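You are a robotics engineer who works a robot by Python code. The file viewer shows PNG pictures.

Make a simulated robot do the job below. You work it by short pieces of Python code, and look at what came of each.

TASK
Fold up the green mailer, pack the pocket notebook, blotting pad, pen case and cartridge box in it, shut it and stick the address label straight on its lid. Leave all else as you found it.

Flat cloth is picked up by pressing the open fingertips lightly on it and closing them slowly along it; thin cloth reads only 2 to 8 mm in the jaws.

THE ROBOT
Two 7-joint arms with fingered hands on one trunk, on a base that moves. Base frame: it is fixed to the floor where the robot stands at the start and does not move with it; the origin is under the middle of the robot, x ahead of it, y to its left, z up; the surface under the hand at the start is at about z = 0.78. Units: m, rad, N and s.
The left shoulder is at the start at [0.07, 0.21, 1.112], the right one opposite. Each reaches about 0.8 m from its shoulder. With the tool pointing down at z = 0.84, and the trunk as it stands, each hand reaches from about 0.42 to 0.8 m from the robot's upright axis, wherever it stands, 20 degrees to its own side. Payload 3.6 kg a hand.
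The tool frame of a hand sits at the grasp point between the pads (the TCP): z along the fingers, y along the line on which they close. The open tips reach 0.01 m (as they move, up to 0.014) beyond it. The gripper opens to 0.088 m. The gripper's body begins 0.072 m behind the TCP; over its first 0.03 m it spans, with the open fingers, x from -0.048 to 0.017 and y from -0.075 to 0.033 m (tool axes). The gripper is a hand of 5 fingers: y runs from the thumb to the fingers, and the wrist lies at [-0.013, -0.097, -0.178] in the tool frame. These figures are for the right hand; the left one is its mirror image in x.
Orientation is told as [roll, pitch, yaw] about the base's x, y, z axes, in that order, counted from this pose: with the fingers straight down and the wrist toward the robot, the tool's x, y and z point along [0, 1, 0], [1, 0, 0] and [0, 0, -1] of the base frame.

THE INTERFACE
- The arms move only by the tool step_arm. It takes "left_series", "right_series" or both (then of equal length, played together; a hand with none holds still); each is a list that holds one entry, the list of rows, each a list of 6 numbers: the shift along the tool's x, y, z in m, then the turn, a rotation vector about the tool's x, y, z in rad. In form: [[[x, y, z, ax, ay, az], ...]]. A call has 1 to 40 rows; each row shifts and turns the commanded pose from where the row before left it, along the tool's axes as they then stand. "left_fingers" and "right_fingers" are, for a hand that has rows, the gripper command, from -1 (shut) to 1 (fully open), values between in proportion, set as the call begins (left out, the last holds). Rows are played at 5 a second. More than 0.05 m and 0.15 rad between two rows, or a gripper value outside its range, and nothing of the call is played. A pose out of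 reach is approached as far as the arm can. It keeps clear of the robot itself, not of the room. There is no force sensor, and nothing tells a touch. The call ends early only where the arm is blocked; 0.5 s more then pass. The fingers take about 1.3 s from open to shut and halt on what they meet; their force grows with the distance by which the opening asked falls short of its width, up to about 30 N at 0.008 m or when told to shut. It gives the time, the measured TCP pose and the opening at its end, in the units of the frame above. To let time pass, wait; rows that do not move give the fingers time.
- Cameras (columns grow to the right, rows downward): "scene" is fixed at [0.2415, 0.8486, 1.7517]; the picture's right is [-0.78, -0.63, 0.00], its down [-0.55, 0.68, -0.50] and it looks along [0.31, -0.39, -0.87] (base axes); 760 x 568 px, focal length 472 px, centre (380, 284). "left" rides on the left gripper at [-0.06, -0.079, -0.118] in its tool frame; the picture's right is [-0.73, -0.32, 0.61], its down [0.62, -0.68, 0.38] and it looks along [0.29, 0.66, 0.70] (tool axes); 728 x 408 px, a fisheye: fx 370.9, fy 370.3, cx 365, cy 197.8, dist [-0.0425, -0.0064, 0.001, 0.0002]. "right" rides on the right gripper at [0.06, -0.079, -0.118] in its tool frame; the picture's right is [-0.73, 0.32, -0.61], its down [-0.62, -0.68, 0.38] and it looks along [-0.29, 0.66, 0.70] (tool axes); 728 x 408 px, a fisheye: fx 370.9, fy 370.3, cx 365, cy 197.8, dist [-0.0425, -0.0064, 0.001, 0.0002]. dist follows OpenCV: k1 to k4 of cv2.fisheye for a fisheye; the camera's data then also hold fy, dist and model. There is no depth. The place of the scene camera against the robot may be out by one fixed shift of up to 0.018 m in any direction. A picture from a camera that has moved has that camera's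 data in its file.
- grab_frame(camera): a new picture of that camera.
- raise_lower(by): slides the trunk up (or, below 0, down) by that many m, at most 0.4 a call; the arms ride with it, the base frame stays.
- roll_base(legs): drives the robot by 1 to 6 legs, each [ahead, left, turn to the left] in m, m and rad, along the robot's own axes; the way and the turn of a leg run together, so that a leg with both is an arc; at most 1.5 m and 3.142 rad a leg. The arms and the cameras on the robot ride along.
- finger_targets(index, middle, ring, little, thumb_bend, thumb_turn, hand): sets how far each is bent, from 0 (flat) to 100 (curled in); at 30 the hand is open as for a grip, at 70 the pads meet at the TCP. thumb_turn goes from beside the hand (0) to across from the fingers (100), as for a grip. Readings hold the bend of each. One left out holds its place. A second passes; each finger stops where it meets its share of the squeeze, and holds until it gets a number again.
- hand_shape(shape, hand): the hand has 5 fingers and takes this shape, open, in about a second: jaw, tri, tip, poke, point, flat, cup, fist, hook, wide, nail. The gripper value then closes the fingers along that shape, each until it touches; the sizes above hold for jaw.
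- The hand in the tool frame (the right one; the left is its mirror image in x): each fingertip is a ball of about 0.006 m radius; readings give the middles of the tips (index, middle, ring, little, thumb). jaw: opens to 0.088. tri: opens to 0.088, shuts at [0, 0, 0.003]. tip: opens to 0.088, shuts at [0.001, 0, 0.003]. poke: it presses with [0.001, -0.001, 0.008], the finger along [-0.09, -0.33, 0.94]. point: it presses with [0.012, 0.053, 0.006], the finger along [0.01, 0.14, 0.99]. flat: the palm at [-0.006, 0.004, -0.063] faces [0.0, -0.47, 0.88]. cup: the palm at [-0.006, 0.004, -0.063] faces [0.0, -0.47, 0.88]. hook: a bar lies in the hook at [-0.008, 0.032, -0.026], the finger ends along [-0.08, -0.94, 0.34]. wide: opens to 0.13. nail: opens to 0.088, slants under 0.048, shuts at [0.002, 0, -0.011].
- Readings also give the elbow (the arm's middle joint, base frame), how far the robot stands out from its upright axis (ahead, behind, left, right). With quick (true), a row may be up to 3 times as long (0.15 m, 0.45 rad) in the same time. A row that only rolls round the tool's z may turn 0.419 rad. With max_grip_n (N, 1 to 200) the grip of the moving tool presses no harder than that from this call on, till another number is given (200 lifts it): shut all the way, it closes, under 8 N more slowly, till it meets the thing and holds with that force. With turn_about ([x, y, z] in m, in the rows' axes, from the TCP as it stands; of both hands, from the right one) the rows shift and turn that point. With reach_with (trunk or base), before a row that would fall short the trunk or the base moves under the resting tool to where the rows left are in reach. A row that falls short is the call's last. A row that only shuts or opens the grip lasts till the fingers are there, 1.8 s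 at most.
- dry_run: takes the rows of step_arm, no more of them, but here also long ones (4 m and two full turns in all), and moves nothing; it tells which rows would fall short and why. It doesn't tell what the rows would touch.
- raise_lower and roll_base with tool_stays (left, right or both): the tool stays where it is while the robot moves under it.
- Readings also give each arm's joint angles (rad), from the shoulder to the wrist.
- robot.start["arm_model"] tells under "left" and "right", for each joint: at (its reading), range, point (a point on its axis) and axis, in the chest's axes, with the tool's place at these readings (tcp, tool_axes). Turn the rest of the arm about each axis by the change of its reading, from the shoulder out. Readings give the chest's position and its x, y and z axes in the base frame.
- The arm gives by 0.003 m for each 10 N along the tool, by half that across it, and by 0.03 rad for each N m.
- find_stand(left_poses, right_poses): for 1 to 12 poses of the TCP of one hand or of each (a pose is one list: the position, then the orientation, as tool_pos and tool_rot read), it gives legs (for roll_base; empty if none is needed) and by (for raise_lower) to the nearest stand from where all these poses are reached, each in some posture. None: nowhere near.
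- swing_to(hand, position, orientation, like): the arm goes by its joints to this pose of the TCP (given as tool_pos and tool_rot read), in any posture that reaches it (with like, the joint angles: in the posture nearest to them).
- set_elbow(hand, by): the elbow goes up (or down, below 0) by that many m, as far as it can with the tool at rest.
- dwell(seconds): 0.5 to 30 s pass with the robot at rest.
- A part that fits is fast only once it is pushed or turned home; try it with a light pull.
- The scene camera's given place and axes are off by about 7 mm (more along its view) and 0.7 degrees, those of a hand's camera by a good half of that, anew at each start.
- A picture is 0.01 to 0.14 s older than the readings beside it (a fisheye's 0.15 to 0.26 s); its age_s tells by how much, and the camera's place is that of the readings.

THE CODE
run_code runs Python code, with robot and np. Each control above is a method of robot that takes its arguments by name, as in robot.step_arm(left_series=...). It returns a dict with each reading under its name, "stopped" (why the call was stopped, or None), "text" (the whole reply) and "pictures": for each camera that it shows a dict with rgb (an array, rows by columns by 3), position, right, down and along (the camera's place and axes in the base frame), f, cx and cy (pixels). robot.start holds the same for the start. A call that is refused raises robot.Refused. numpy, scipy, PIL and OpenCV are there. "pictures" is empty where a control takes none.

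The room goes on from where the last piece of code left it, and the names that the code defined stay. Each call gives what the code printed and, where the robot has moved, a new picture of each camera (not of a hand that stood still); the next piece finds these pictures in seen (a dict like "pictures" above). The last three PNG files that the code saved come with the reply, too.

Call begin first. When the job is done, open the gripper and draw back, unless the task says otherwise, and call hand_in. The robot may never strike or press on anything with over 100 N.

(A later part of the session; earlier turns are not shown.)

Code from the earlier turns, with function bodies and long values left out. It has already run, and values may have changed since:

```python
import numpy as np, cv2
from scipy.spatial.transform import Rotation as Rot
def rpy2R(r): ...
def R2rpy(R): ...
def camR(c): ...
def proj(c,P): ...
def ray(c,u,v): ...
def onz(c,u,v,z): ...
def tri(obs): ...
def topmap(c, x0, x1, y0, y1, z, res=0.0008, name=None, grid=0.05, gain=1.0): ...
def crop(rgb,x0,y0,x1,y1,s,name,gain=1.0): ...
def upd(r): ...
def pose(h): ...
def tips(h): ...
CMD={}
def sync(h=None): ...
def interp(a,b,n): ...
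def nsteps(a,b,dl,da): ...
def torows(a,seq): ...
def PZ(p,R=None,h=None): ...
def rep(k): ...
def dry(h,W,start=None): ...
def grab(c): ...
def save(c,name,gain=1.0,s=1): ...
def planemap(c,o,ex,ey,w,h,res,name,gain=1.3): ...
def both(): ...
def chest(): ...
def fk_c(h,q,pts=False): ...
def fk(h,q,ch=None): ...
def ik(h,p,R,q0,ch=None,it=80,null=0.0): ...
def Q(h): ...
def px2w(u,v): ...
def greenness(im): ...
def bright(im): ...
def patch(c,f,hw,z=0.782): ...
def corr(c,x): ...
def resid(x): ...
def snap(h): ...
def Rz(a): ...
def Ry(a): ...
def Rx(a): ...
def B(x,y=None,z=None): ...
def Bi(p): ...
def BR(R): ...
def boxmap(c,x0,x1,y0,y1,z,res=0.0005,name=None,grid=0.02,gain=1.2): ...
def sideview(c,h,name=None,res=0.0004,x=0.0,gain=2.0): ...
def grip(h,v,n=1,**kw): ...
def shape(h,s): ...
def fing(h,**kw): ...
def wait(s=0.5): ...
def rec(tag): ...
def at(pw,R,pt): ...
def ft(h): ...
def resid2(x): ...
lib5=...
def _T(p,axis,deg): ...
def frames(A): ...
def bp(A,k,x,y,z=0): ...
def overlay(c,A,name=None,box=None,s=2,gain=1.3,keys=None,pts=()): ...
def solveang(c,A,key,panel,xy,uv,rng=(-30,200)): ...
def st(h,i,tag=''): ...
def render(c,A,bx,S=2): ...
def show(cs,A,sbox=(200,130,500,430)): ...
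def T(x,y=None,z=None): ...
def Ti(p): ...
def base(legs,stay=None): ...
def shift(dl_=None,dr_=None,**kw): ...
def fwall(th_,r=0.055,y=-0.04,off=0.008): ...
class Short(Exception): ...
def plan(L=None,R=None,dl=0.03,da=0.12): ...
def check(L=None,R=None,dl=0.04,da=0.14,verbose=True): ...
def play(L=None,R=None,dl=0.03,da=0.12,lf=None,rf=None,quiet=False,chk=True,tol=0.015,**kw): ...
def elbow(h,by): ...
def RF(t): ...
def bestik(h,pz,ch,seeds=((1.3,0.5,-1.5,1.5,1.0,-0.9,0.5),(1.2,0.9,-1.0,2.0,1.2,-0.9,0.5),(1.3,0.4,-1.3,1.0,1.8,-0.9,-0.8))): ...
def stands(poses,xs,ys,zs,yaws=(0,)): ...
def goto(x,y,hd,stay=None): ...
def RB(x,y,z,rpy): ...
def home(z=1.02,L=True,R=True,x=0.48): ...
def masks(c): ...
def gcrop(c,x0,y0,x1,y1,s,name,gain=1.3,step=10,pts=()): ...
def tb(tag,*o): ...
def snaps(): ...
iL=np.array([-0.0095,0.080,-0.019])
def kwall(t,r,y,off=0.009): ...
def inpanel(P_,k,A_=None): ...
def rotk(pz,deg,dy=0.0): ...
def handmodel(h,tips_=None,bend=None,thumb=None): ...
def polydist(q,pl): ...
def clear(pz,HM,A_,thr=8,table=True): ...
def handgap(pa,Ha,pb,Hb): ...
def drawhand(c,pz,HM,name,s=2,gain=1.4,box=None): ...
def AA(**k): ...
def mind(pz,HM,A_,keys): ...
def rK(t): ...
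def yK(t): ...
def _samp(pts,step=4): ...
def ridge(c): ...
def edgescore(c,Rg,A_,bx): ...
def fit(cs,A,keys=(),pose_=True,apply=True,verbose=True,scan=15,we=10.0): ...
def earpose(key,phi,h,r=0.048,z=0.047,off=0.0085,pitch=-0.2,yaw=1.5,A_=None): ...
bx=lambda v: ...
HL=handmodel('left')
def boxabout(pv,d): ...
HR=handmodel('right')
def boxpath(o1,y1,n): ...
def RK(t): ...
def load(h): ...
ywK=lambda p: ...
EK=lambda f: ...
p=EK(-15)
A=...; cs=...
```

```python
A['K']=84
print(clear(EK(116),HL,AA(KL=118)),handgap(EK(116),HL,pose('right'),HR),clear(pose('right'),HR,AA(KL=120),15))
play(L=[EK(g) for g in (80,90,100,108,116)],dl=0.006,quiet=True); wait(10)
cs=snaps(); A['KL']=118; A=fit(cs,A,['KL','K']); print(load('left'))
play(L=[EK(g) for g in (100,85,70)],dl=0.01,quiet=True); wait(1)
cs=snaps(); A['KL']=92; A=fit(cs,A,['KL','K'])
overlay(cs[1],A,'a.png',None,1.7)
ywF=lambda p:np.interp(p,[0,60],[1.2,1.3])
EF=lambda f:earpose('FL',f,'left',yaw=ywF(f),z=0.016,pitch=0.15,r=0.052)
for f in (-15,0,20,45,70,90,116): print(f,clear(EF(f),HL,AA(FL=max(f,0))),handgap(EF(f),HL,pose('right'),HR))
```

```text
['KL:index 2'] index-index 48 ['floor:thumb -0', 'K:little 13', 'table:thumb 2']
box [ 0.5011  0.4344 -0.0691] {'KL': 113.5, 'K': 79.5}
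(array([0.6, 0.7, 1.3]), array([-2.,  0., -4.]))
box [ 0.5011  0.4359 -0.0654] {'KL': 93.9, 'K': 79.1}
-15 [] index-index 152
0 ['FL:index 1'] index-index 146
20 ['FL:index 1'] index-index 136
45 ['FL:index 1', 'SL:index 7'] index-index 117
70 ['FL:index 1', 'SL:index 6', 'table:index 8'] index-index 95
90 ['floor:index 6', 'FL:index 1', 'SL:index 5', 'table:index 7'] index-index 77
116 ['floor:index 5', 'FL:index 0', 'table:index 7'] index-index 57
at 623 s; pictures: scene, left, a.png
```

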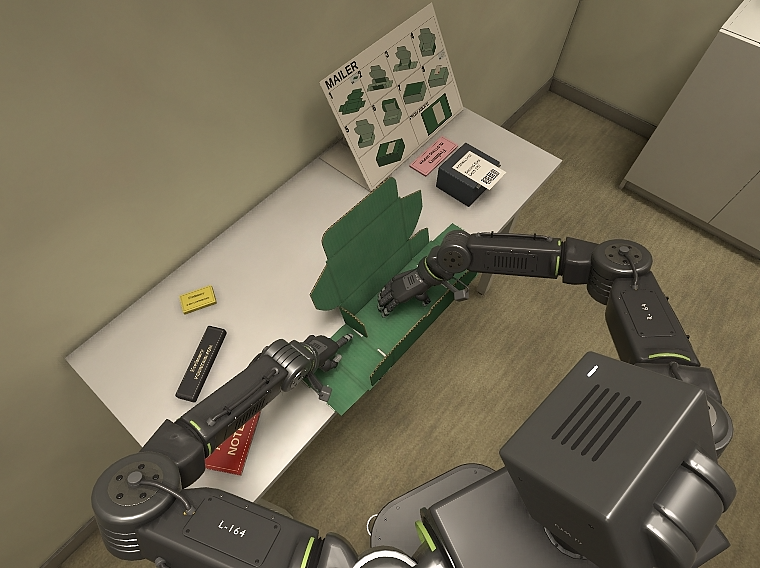

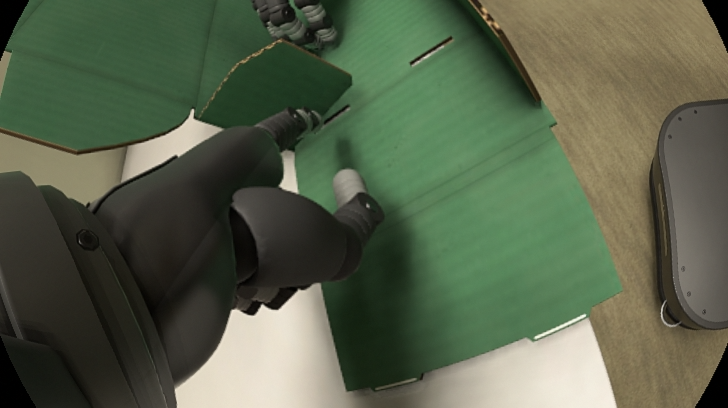

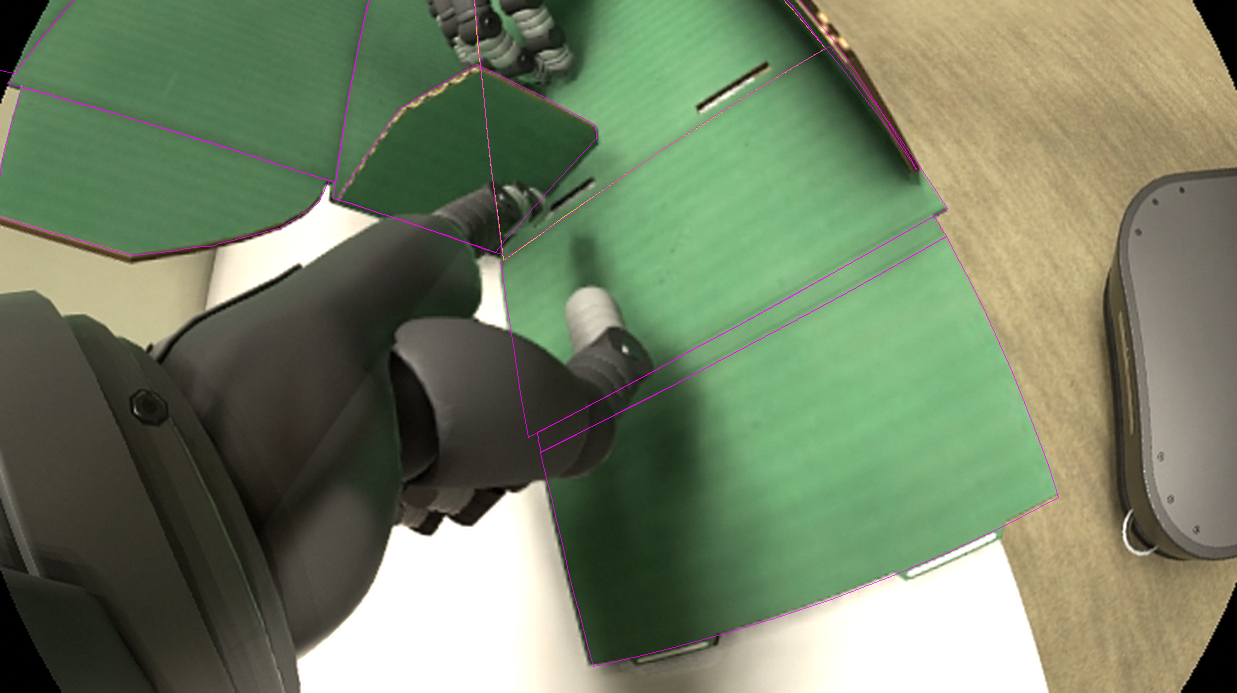

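```python
def finner(t,r=0.055,y=0.095,off=0.0065):
    t=np.radians(t); return B(-0.0713-r*np.cos(t)+off*np.sin(t),y,r*np.sin(t)+off*np.cos(t))
Rf=BR(rpy2R([0,-0.05,-1.72]))
W0=[at(B(-0.0,0.16,0.05),BR(rpy2R([0,0.05,-1.4])),iL),at(B(-0.04,0.15,0.06),Rf,iL),at(finner(105),Rf,iL)]
W1=[at(finner(t),Rf,iL) for t in (95,87,79)]
print([clear(w,HL,A) for w in W0],clear(W1[-1],HL,AA(F=79)))
play(L=W0,dl=0.02,quiet=True); play(L=W1,dl=0.006,quiet=True); play(L=[W1[0],W0[-1]],dl=0.008,quiet=True)
cs=snaps(); A['F']=89; A=fit(cs,A,['F','K']); overlay(cs[2],A,'a.png',None,1.7)
```

```text
[[], [], []] ['F:index 0', 'FL:thumbP 1']
box [ 0.5018  0.4355 -0.0654] {'F': 87.9, 'K': 79.1}
at 632 s; pictures: scene, left, a.png
```

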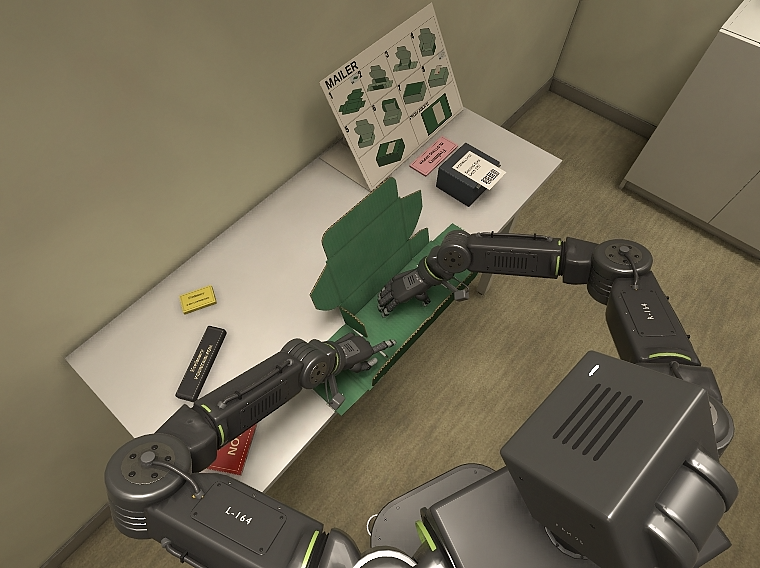

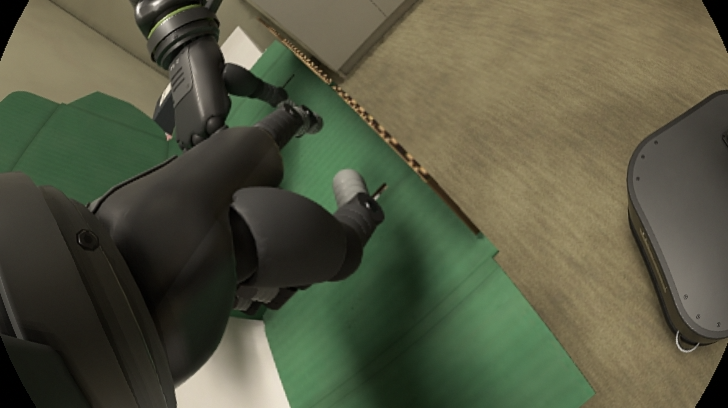

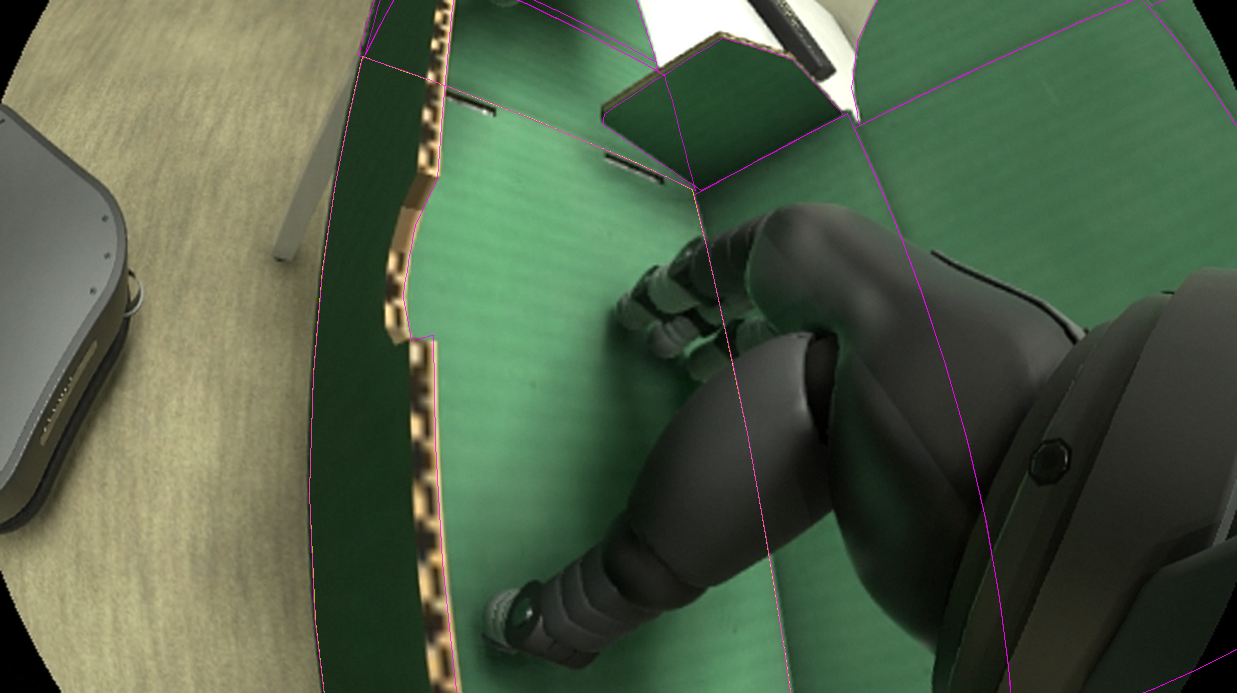

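```python
def foldear(key,h,E,final=114,hold=14):
    wall=key[0]
    for f0,f in ((-5,25),(25,55),(55,85),(85,final)):
        play(**{h[0].upper():[E(g) for g in np.linspace(f0,f,5)[1:]]},dl=0.006,quiet=True)
        cs=snaps(); a=dict(A); a[key]=f; a=fit(cs,a,[key,wall]); A[key]=a[key]; print(f,load(h))
        if a[key]-f<-14: raise Short('lag')
    wait(hold)
    play(**{h[0].upper():[E(g) for g in (100,85,70)]},dl=0.01,quiet=True); wait(1)
    cs=snaps(); A[key]=92; A.update(fit(cs,A,[key,wall])); return cs
EF=lambda f:earpose('FL',f,'left',yaw=ywF(f),z=0.018,pitch=0.13,r=0.052)
p=EF(-15)
W0=[at(B(-0.04,0.21,0.06),BR(rpy2R([0,0.0,-1.5])),iL),(p[0]+bx([0,0.04,0.03]),p[1]),p]
print([clear(w,HL,A,5) for w in plan(L=W0)['left']])
play(L=W0,dl=0.025)
cs=foldear('FL','left',EF)
overlay(cs[1],A,'a.png',None,1.7); overlay(cs[2],A,'b.png',None,1.7)
```

```text
[[], [], [], [], [], [], [], [], []]
Traceback (most recent call last):
  File "code78", line 15, in <module>
    play(L=W0,dl=0.025)
    ~~~~^^^^^^^^^^^^^^^
Short: dry run: {'left hand would fall short': 'row 9 (row 9: joint 4 at its end (1 is at the shoulder); short by 0.006 m and 0.017 rad; another posture of the arm reaches the last pose; with reach_with the robot looks for a place from which the rows are in reach)'}
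at 634 s; pictures: scene
```

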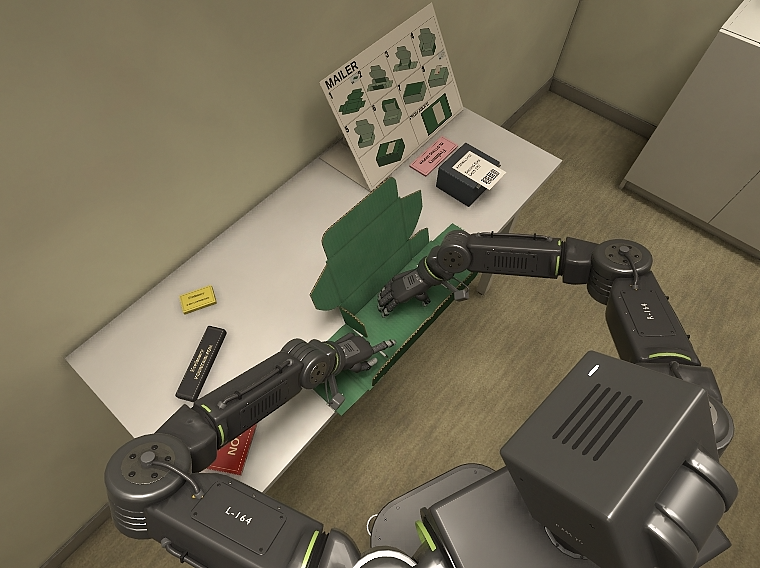

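```python
def basekeep(legs,pin=None):
    keep=dict(CMD); base(legs,'both')
    if pin: play(**{pin[0].upper():keep[pin]},dl=0.005,quiet=True); print('pin',load(pin))
basekeep([[-0.085,0,0]],'right')
cs=snaps(); A=fit(cs,A,['F','K'],scan=4)
p=EF(-15)
W0=[at(B(-0.04,0.21,0.06),BR(rpy2R([0,0.0,-1.5])),iL),(p[0]+bx([0,0.04,0.03]),p[1]),p]
play(L=W0,dl=0.025)
cs=foldear('FL','left',EF)
overlay(cs[1],A,'a.png',None,1.7); overlay(cs[2],A,'b.png',None,1.7)
```

```text
[-0.0243, 0.7579, -0.463]
pin (array([0.8, 0.9, 6.7]), array([  5., -11.,   3.]))
box [ 0.5011  0.4348 -0.0654] {'F': 88.2, 'K': 79.1}
left pos [0.404  0.6821 0.7921] rpy [ 0.002  0.126 -1.266] err [ 1.2 -1.9  1.3] mm [-0.003 -0.003 -0.001] w 0.0401 q [ 1.53  0.89 -2.04  2.14  0.89 -0.74  0.74]
box [ 0.5022  0.4351 -0.0615] {'FL': 20.9, 'F': 95.7}
25 (array([-1.4,  0.7,  1.2]), array([-2.,  0., -4.]))
box [ 0.5044  0.4348 -0.0877] {'FL': 49.8, 'F': 93.9}
55 (array([-1. , -0.5, -0.1]), array([-0.,  2., -2.]))
box [ 0.5048  0.4344 -0.0915] {'FL': 92.2, 'F': 93.1}
85 (array([ 0.1, -1.1,  0.7]), array([-3.,  4.,  3.]))
box [ 0.5048  0.4344 -0.0877] {'FL': 117.4, 'F': 91.2}
114 (array([-0.2,  0.8,  0.6]), array([ 3., -4., -2.]))
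box [ 0.5048  0.4348 -0.0895] {'FL': 98.8, 'F': 89.3}
at 683 s; pictures: scene, left, a.png, b.png
```

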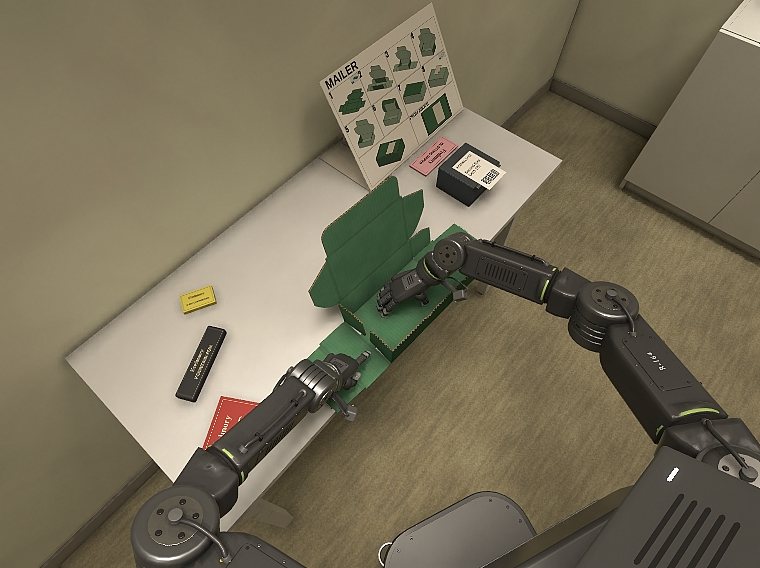

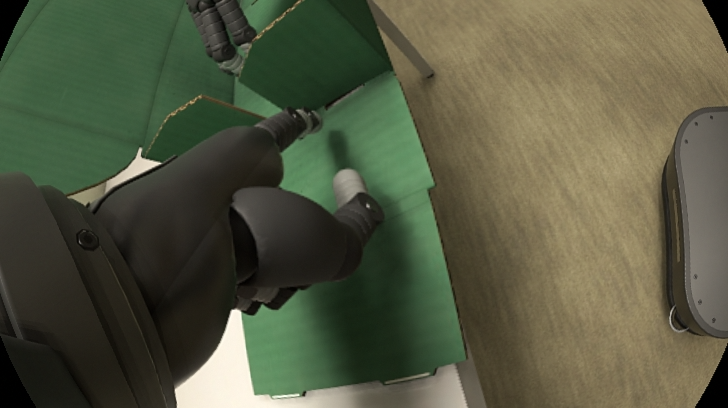

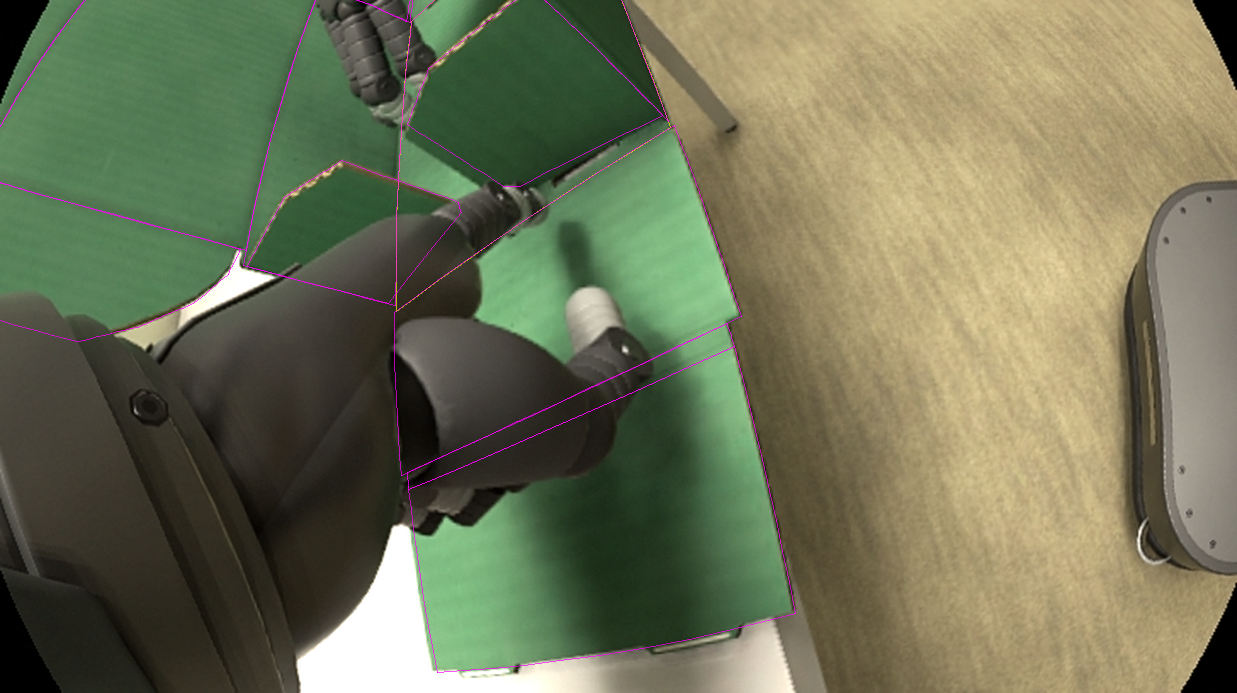

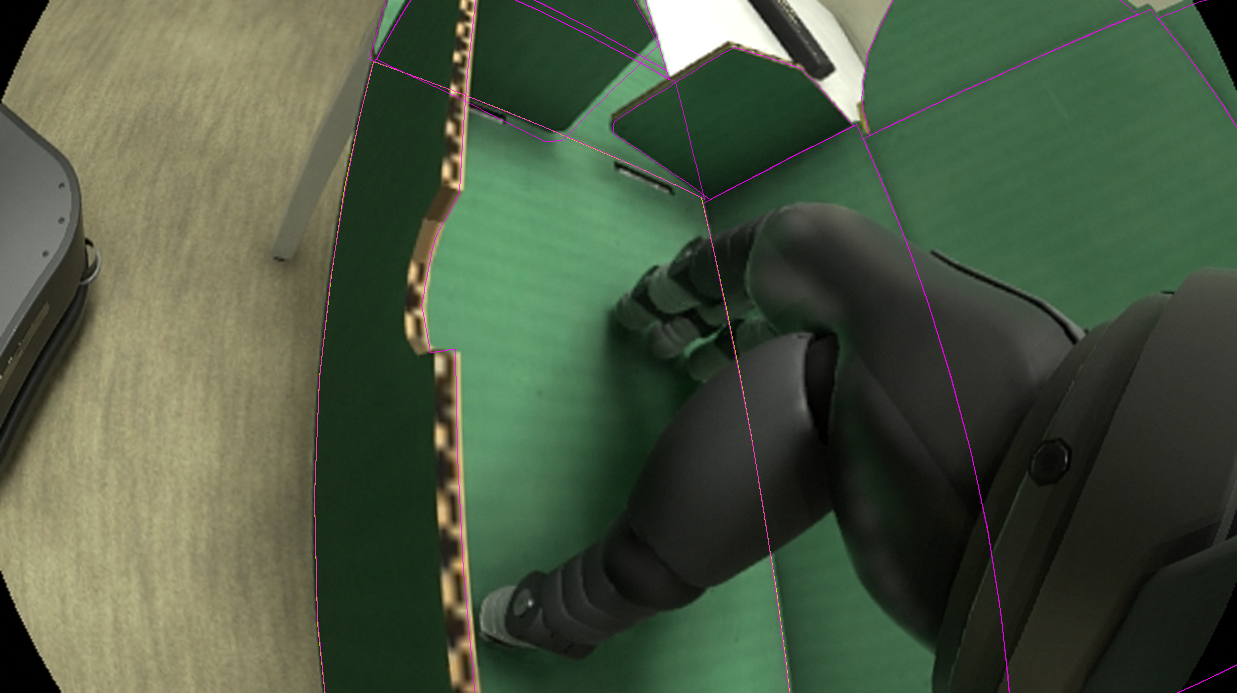

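```python
shift(bx([-0.02,0.06,0.04]),[0,0,0.02],quiet=True)
Rpin=BR(rpy2R([0,-0.02,1.0]))
play(R=[(B(-0.003,-0.045,0.02),Rpin)],dl=0.02,quiet=True); play(R=[(B(-0.003,-0.045,0.003),Rpin)],dl=0.005)
cs=snaps(); A=fit(cs,A,['F','K'],scan=4); HR=handmodel('right')
def swall(t,x,r=0.057,off=0.008,s=1):
    t=np.radians(t); return B(x,s*(0.1176+r*np.cos(t)+off*np.sin(t)),r*np.sin(t)-off*np.cos(t))
def RS(t,s=1): return BR(rpy2R([0,np.interp(t,[10,80],[-0.38,-0.1]),-s*np.interp(t,[20,85],[-0.0+1.0,1.35])]))
xS=lambda t:np.interp(t,[12,35,85],[-0.0635,-0.05,-0.015])
W0=[at(B(-0.11,0.21,0.05),RS(0),iL),at(B(-0.10,0.20,-0.022),RS(0),iL),at(swall(-14,-0.0635),RS(0),iL)]
W1=[at(swall(t,xS(t)),RS(t),iL) for t in range(-6,91,6)]
print(Ti(swall(0,-0.0635)),[clear(w,HL,A,5) for w in W0])
for t,w in zip(range(-6,91,6),W1): print(t,clear(w,HL,AA(SL=max(t,0)),4))
check(L=W0+W1)
```

```text
right pos [0.4981 0.389  0.7899] rpy [-0.003 -0.03   0.902] err [ 0.3 -1.3  4.9] mm [ 0.006 -0.009 -0.009] w 0.0792 q [ 1.21  0.38 -1.37  0.81  1.9  -1.03 -1.16]
box [ 0.5048  0.4345 -0.0858] {'F': 89.3, 'K': 79.6}
[-0.1809  0.1467 -0.008 ] [[], [], ['SL:indexP 4', 'IL:palm -10', 'table:littleP -36']]
-6 ['SL:index -2', 'sL:index 0', 'IL:ringP -5', 'table:littleP -29']
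0 ['SL:index -6', 'sL:index -3', 'IL:littleP -7', 'table:littleP -23']
6 ['SL:index -5', 'sL:index -2', 'IL:littleP -7', 'table:littleP -17']
12 ['SL:index -3', 'sL:index -2', 'IL:palm -11', 'table:littleP -10']
18 ['SL:index -2', 'sL:index -3', 'IL:palm -4', 'table:ringP -7']
24 ['SL:index -1', 'sL:index -2', 'IL:indexP -2', 'table:ringP 0']
30 ['SL:index -0', 'sL:index 0', 'IL:indexP 0']
36 ['SL:index -0', 'sL:index 2', 'IL:index 2']
42 ['SL:index -0', 'sL:index 3']
48 ['SL:index -0']
54 ['SL:index -0']
60 ['SL:index -0']
66 ['SL:index -0']
72 ['SL:index -0']
78 ['SL:index 0']
84 ['SL:index 0']
90 ['SL:index 0']
check 26 ok
at 691 s; pictures: scene, right, left
```

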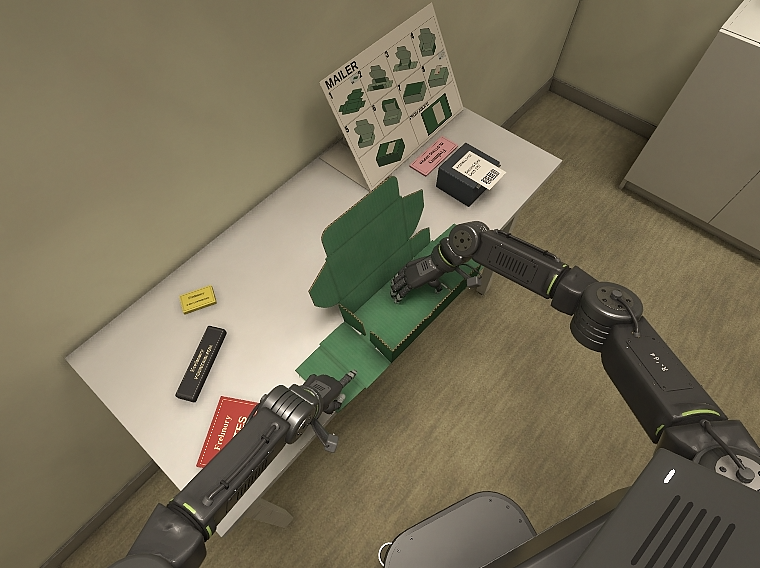

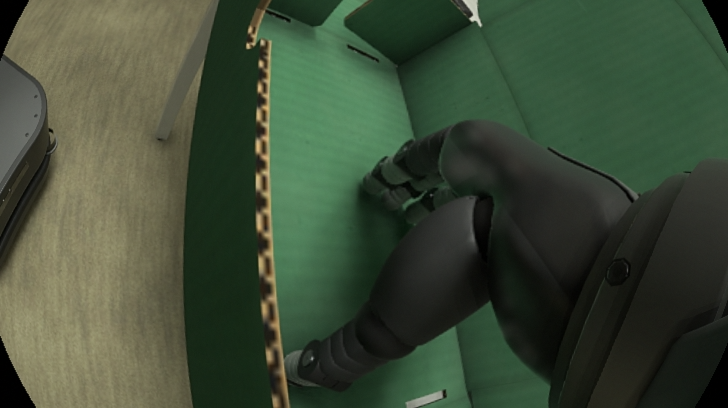

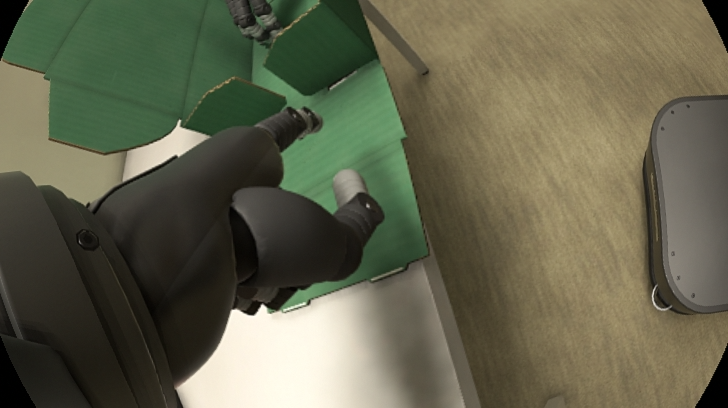

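```python
for yw0,pt0 in ((0.5,-0.3),(0.55,-0.15),(0.45,-0.15),(0.6,-0.05)):
    def RS(t,s=1): return BR(rpy2R([0,np.interp(t,[10,80],[pt0,-0.1]),-s*np.interp(t,[20,85],[yw0,1.35])]))
    W0=[at(B(-0.11,0.21,0.05),RS(0),iL),at(B(-0.10,0.19,-0.025),RS(0),iL),at(swall(-18,-0.0635),RS(0),iL)]
    W1=[at(swall(t,xS(t)),RS(t),iL) for t in range(-12,91,6)]
    print(yw0,pt0,[clear(w,HL,A,5) for w in W0],[clear(w,HL,AA(SL=max(t+6,0)),2) for t,w in list(zip(range(-12,91,6),W1))[:7:2]])
    check(L=W0+W1)
```

```text
0.5 -0.3 [[], [], []] [[], ['SL:index 0'], ['SL:index 2'], ['SL:index 2']]
check 29 ok
0.55 -0.15 [[], [], []] [['SL:index 1'], ['SL:index -2'], ['SL:index -0'], ['SL:index -0', 'sL:index 1']]
check 28 ok
0.45 -0.15 [[], [], []] [[], ['SL:index -2'], ['SL:index -1'], ['SL:index -1', 'sL:index 1']]
check 29 {'left hand would fall short': 'row 7, 28 (row 7: joint 4, 6 at its end (1 is at the shoulder); short by 0.006 m and 0.035 rad; another posture of the arm reaches the last pose; with reach_with the robot looks for a place from which the rows are in reach)'}
0.6 -0.05 [[], [], ['SL:index 3']] [['SL:index -1'], ['SL:index -4'], ['SL:index -2'], ['SL:index -2', 'sL:index -1', 'IL:indexP 0']]
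check 28 ok
at 693 s; pictures: scene
```

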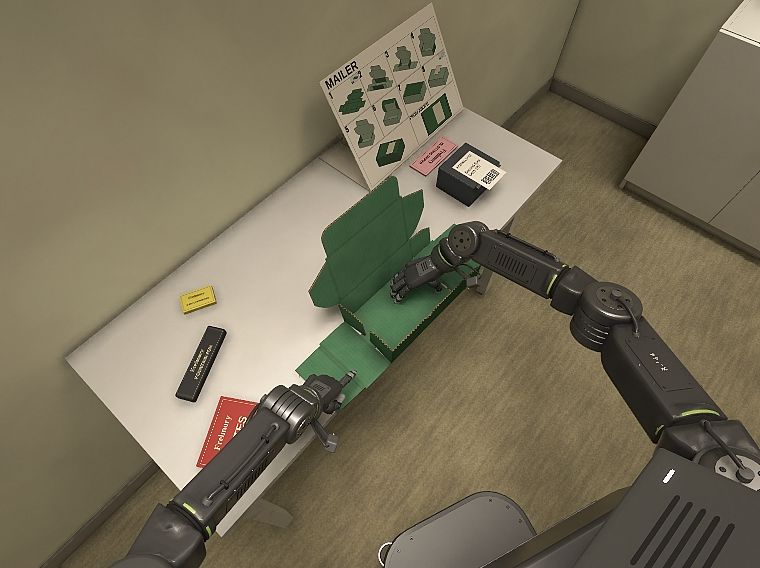

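```python
def RS(t,s=1): return BR(rpy2R([0,np.interp(t,[10,80],[-0.28,-0.1]),-s*np.interp(t,[20,85],[0.55,1.35])]))
W0=[at(B(-0.11,0.21,0.05),RS(0),iL),at(B(-0.10,0.19,-0.022),RS(0),iL),at(swall(-16,-0.0635),RS(0),iL)]
play(L=W0,dl=0.02); print(Ti(tips('left')[0]))
play(L=[at(swall(t,xS(t)),RS(t),iL) for t in range(-12,43,6)],dl=0.008); print(load('left'))
cs=snaps(); A['SL']=45; A=fit(cs,A,['SL','IL']); overlay(cs[0],A,'a.png',(260,150,520,440),3.4); overlay(cs[2],A,'b.png',None,1.7)
```

```text
left pos [0.4046 0.66   0.7173] rpy [ 0.    -0.284 -0.64 ] err [ 0.5  0.4 -0.9] mm [-0.002 -0.003 -0.004] w 0.0408 q [ 0.98  0.77 -1.9   2.1  -0.22 -1.21  1.75]
[-0.1806  0.1424 -0.0223]
left pos [0.4362 0.6685 0.7814] rpy [ 0.003 -0.197 -0.905] err [0.8 0.8 1.5] mm [ 0.002 -0.002  0.002] w 0.0349 q [ 1.26  0.95 -1.91  2.18  0.14 -0.84  1.41]
(array([0.8, 0.8, 1.5]), array([ 2., -2.,  2.]))
box [ 0.5078  0.4337 -0.1083] {'SL': 48.0, 'IL': 1.9}
at 703 s; pictures: scene, left, a.png, b.png
```

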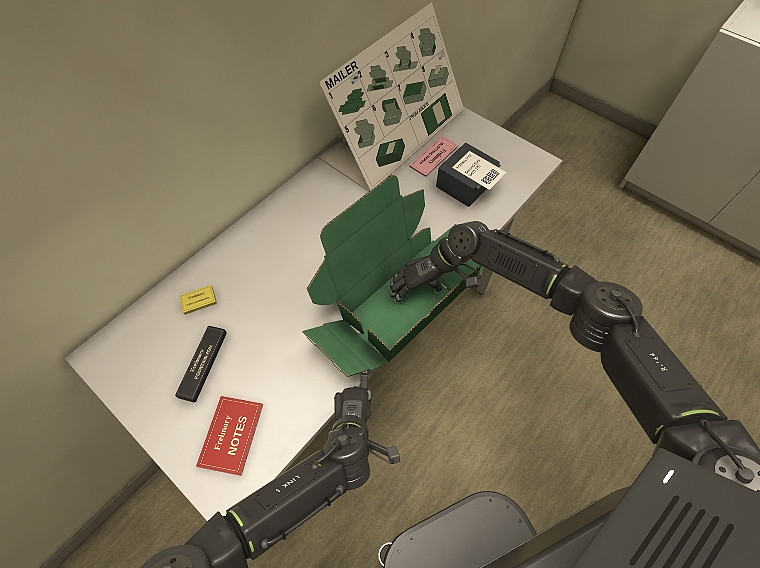

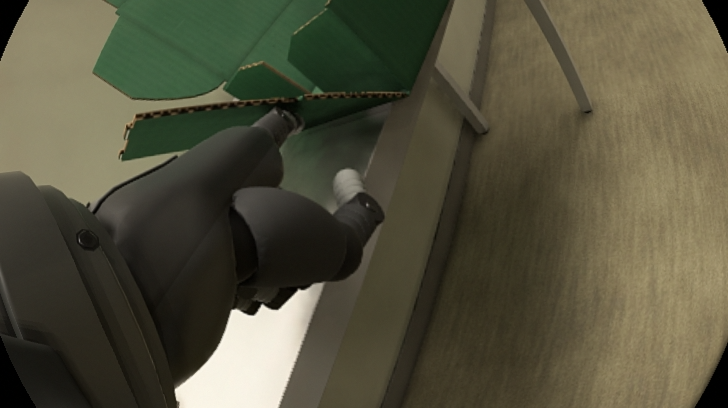

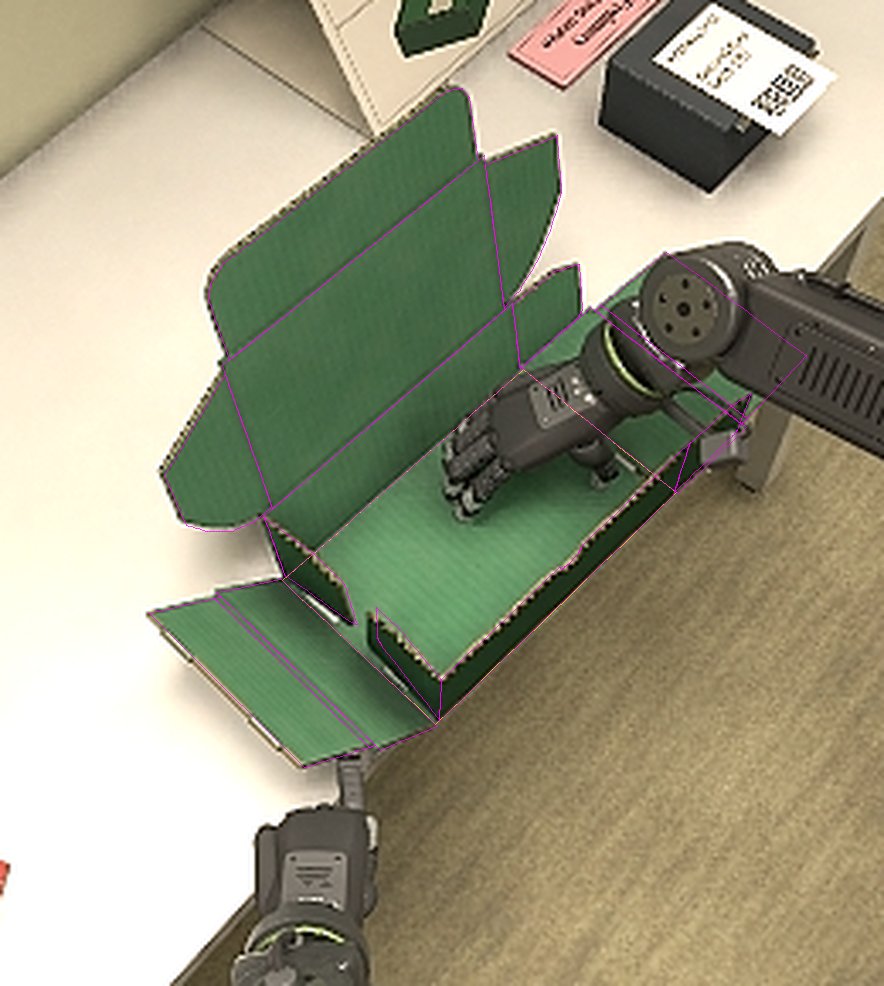

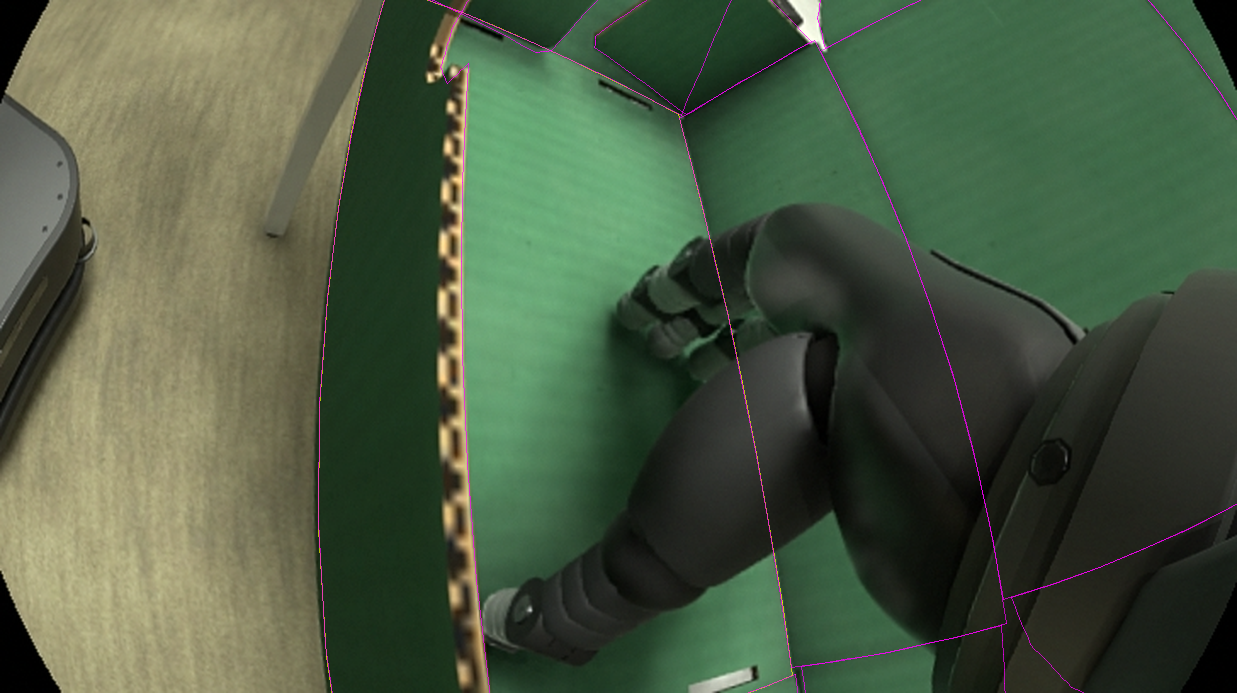

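```python
xS=lambda t:np.interp(t,[12,35,85],[-0.0635,-0.05,-0.04])
play(L=[at(swall(t,xS(t)),RS(t),iL) for t in range(48,91,6)],dl=0.008); print(load('left'))
cs=snaps(); A['SL']=89; A=fit(cs,A,['SL','IL','K']); overlay(cs[0],A,'a.png',(260,150,520,440),3.4); overlay(cs[2],A,'b.png',None,1.7)
wait(15)
play(L=[at(swall(t,-0.04),RS(90),iL) for t in (80,65,50,40)],dl=0.01)
cs=snaps(); A['SL']=70; A=fit(cs,A,['SL','IL','K']); overlay(cs[1],A,'c.png',None,1.7)
```

```text
left pos [0.4843 0.642  0.8132] rpy [ 0.007 -0.104 -1.464] err [2.  0.8 1.1] mm [-0.003 -0.007 -0.005] w 0.0432 q [ 1.93  0.62 -2.57  1.84  0.9  -0.    0.81]
(array([2. , 0.8, 1.1]), array([-3., -7., -5.]))
box [ 0.5056  0.4315 -0.0858] {'SL': 89.0, 'IL': 1.5, 'K': 79.2}
left pos [0.4803 0.6767 0.787 ] rpy [ 0.006 -0.102 -1.434] err [ 1.4 -2.3  1.4] mm [-0.001 -0.006  0.002] w 0.0405 q [ 1.84  0.77 -2.52  1.87  0.82 -0.06  0.75]
box [ 0.5041  0.43   -0.0727] {'SL': 67.0, 'IL': 1.1, 'K': 79.2}
at 730 s; pictures: scene, left, a.png, b.png, c.png
```

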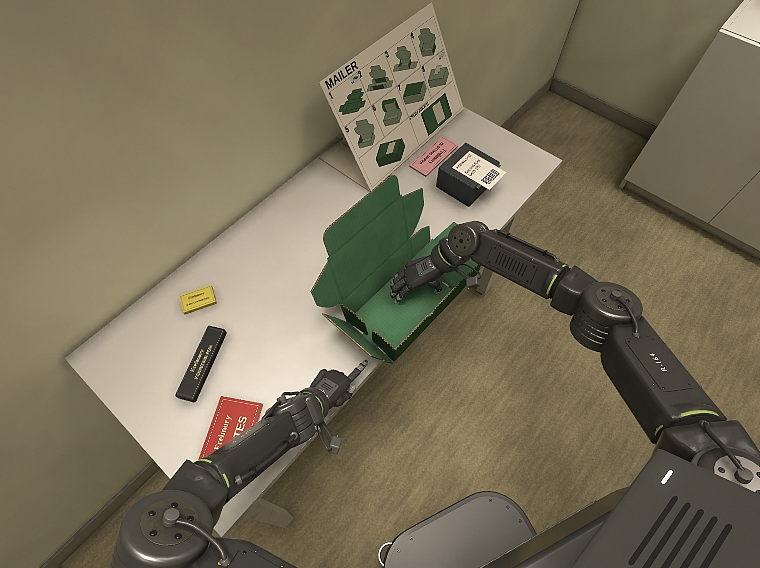

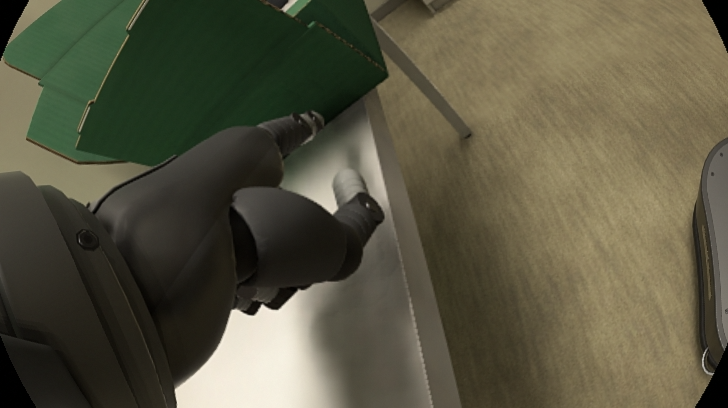

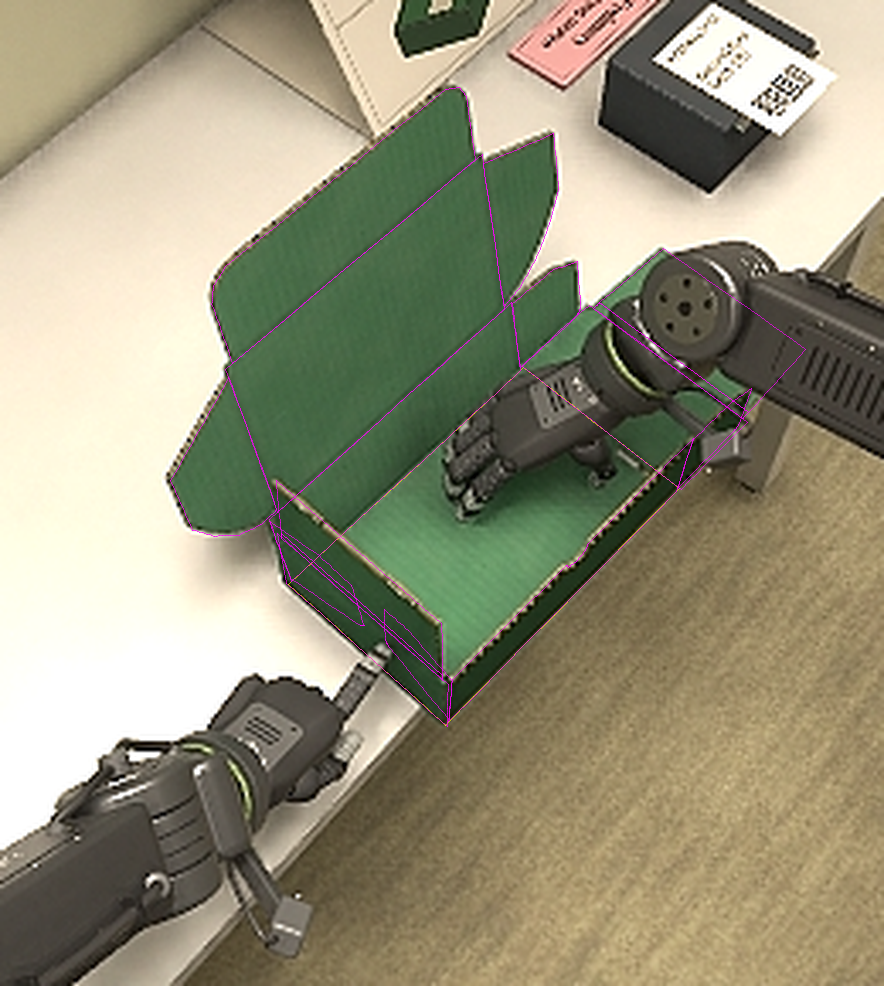

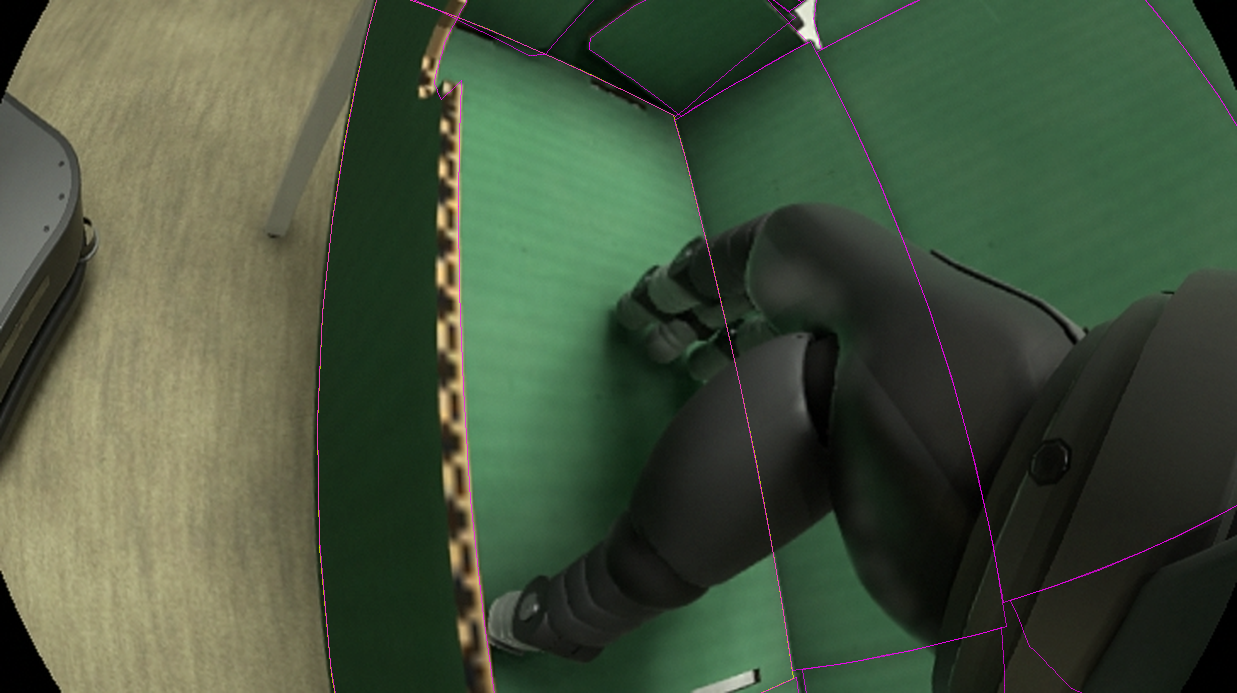

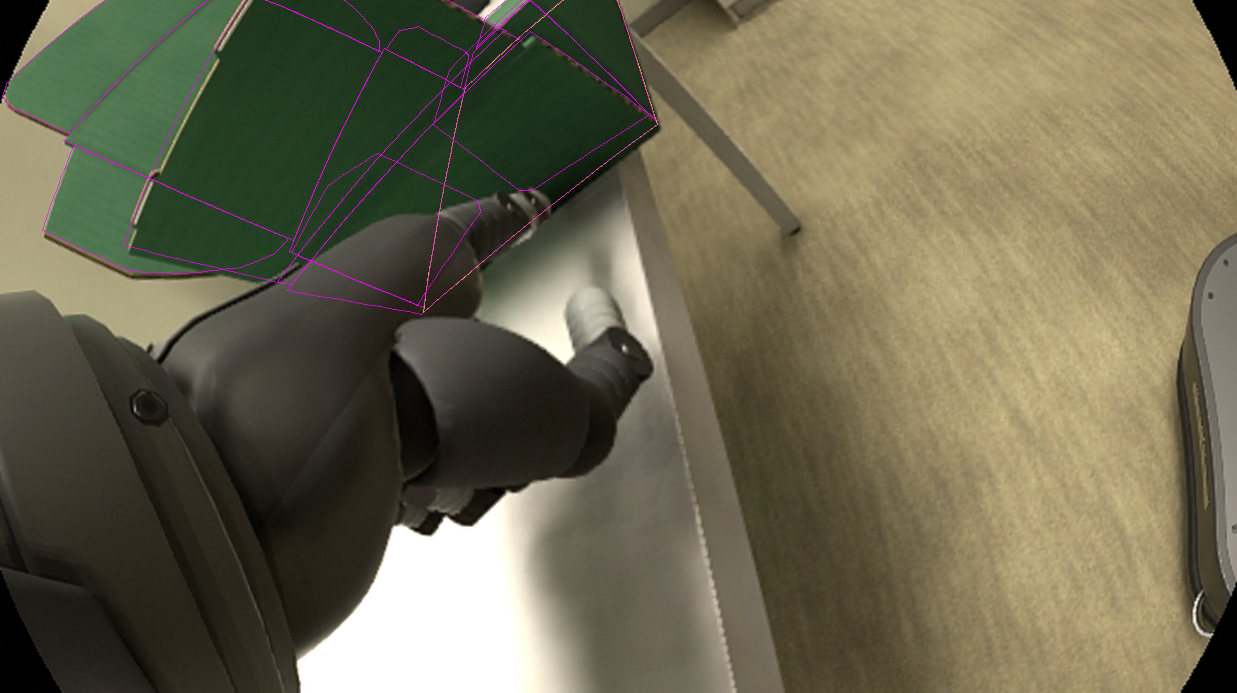

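```python
shift(bx([0.01,0.08,0.08]),None,quiet=True)
shape('left','jaw'); grip('left',1.0,max_grip_n=200); wait(0.5); HL=handmodel('left')
lib5=lib5.replace("[s,0,0],a['I'+n]/2); T['I'+n]","[s,0,0],a['I'+n]/2+a.get('d'+n,0)); T['I'+n]").replace("_T([0,s*198.5,0],[s,0,0],a['I'+n]/2)","_T([0,s*198.5,0],[s,0,0],a['I'+n]/2-a.get('d'+n,0))")
open('lib5.py','w').write(lib5); exec(lib5)
def jawtips(op):
    y=op/2+0.006
    return [[0.005,y,0.003],[-0.009,y,0.003],[-0.023,y,0.0],[-0.036,y-0.001,-0.013],[0,-y,0.002]]
def jawmodel(h,op): 
    b=np.interp(op,[0,0.088],[70,30]); return handmodel(h,jawtips(op),[b]*4)
def rollpose(n,S,I,r=0.047,x=-0.01,off=0.008,yaw=1.52,pitch=0.0):
    s=1 if n=='L' else -1
    p=bp(AA(**{'S'+n:S,'I'+n:I,'d'+n:0}),'I'+n,x*1000,s*(198.5+r*1000),-off*1000)
    op=float(np.clip(0.1262-s*p[1]-0.012,0.0,0.088)) if I>=100 else 0.088
    R_=BR(rpy2R([0,pitch,-s*yaw]))
    return at(B(p),R_,[0,op/2+0.006,0.003]),op
for S,I in [(55,0),(67,0),(80,0),(90,0),(90,30),(90,60),(90,90),(90,105),(90,120),(90,135),(90,150),(90,165),(90,180)]:
    pz,op=rollpose('L',S,I); H=jawmodel('left',op); print(S,I,round(op,3),np.round(Bi(pz[0])*1000),clear(pz,H,AA(SL=max(S,67),IL=I),5),handgap(pz,H,pose('right'),HR),clear(pose('right'),HR,AA(SL=S,IL=I),12)[1:])
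W=[rollpose('L',S,I)[0] for S,I in [(55,0),(90,0),(90,60),(90,120),(90,180)]]
check(L=W); print(Q('left'))
```

```text
55 0 0.088 [-13. 247. 103.] [] middle-indexP 195 ['table:thumb 3']
67 0 0.088 [-13. 225. 118.] ['IL:middle -6'] middle-indexP 178 ['table:thumb 3']
80 0 0.088 [-13. 198. 128.] ['IL:middle -1'] middle-indexP 154 ['table:thumb 3']
90 0 0.088 [-13. 176. 131.] ['IL:index -0'] middle-indexP 135 ['table:thumb 3']
90 30 0.088 [-13. 149. 128.] ['IL:index -0'] middle-indexP 110 ['table:thumb 3']
90 60 0.088 [-13. 127. 113.] ['IL:index 0'] middle-indexP 84 ['table:thumb 3']
90 90 0.088 [-13. 116.  90.] ['IL:index 0'] middle-indexP 65 ['table:thumb 3']
90 105 0.05 [-12.  95.  77.] ['SL:thumb 0', 'sL:thumb 1', 'IL:middle 0'] middle-indexP 60 ['table:thumb 3']
90 120 0.047 [-12.  96.  64.] ['SL:thumb -2', 'sL:thumbP -1', 'IL:middle -0'] middleP-indexP 58 ['table:thumb 3']
90 135 0.042 [-11.  99.  52.] ['SL:thumbP -3', 'sL:thumbP -2', 'IL:middle -0'] middleP-indexP 59 ['table:thumb 3']
90 150 0.034 [-11. 103.  42.] ['SL:thumbP -2', 'sL:thumbP 0', 'IL:middle -0'] middleP-indexP 61 ['table:thumb 3']
90 165 0.023 [-11. 108.  34.] ['SL:thumbP -0', 'sL:thumbM 3', 'IL:middle -0'] middleP-indexP 66 ['table:thumb 3']
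90 180 0.012 [-11. 114.  30.] ['FL:index -3', 'KL:little -0', 'SL:thumb 0', 'sL:thumbM 5', 'IL:little -3'] middleP-indexP 73 ['table:thumb 3']
check 10 ok
[ 1.822  1.243 -2.161  2.     1.81  -0.504 -0.452]
at 735 s; pictures: scene, left
```

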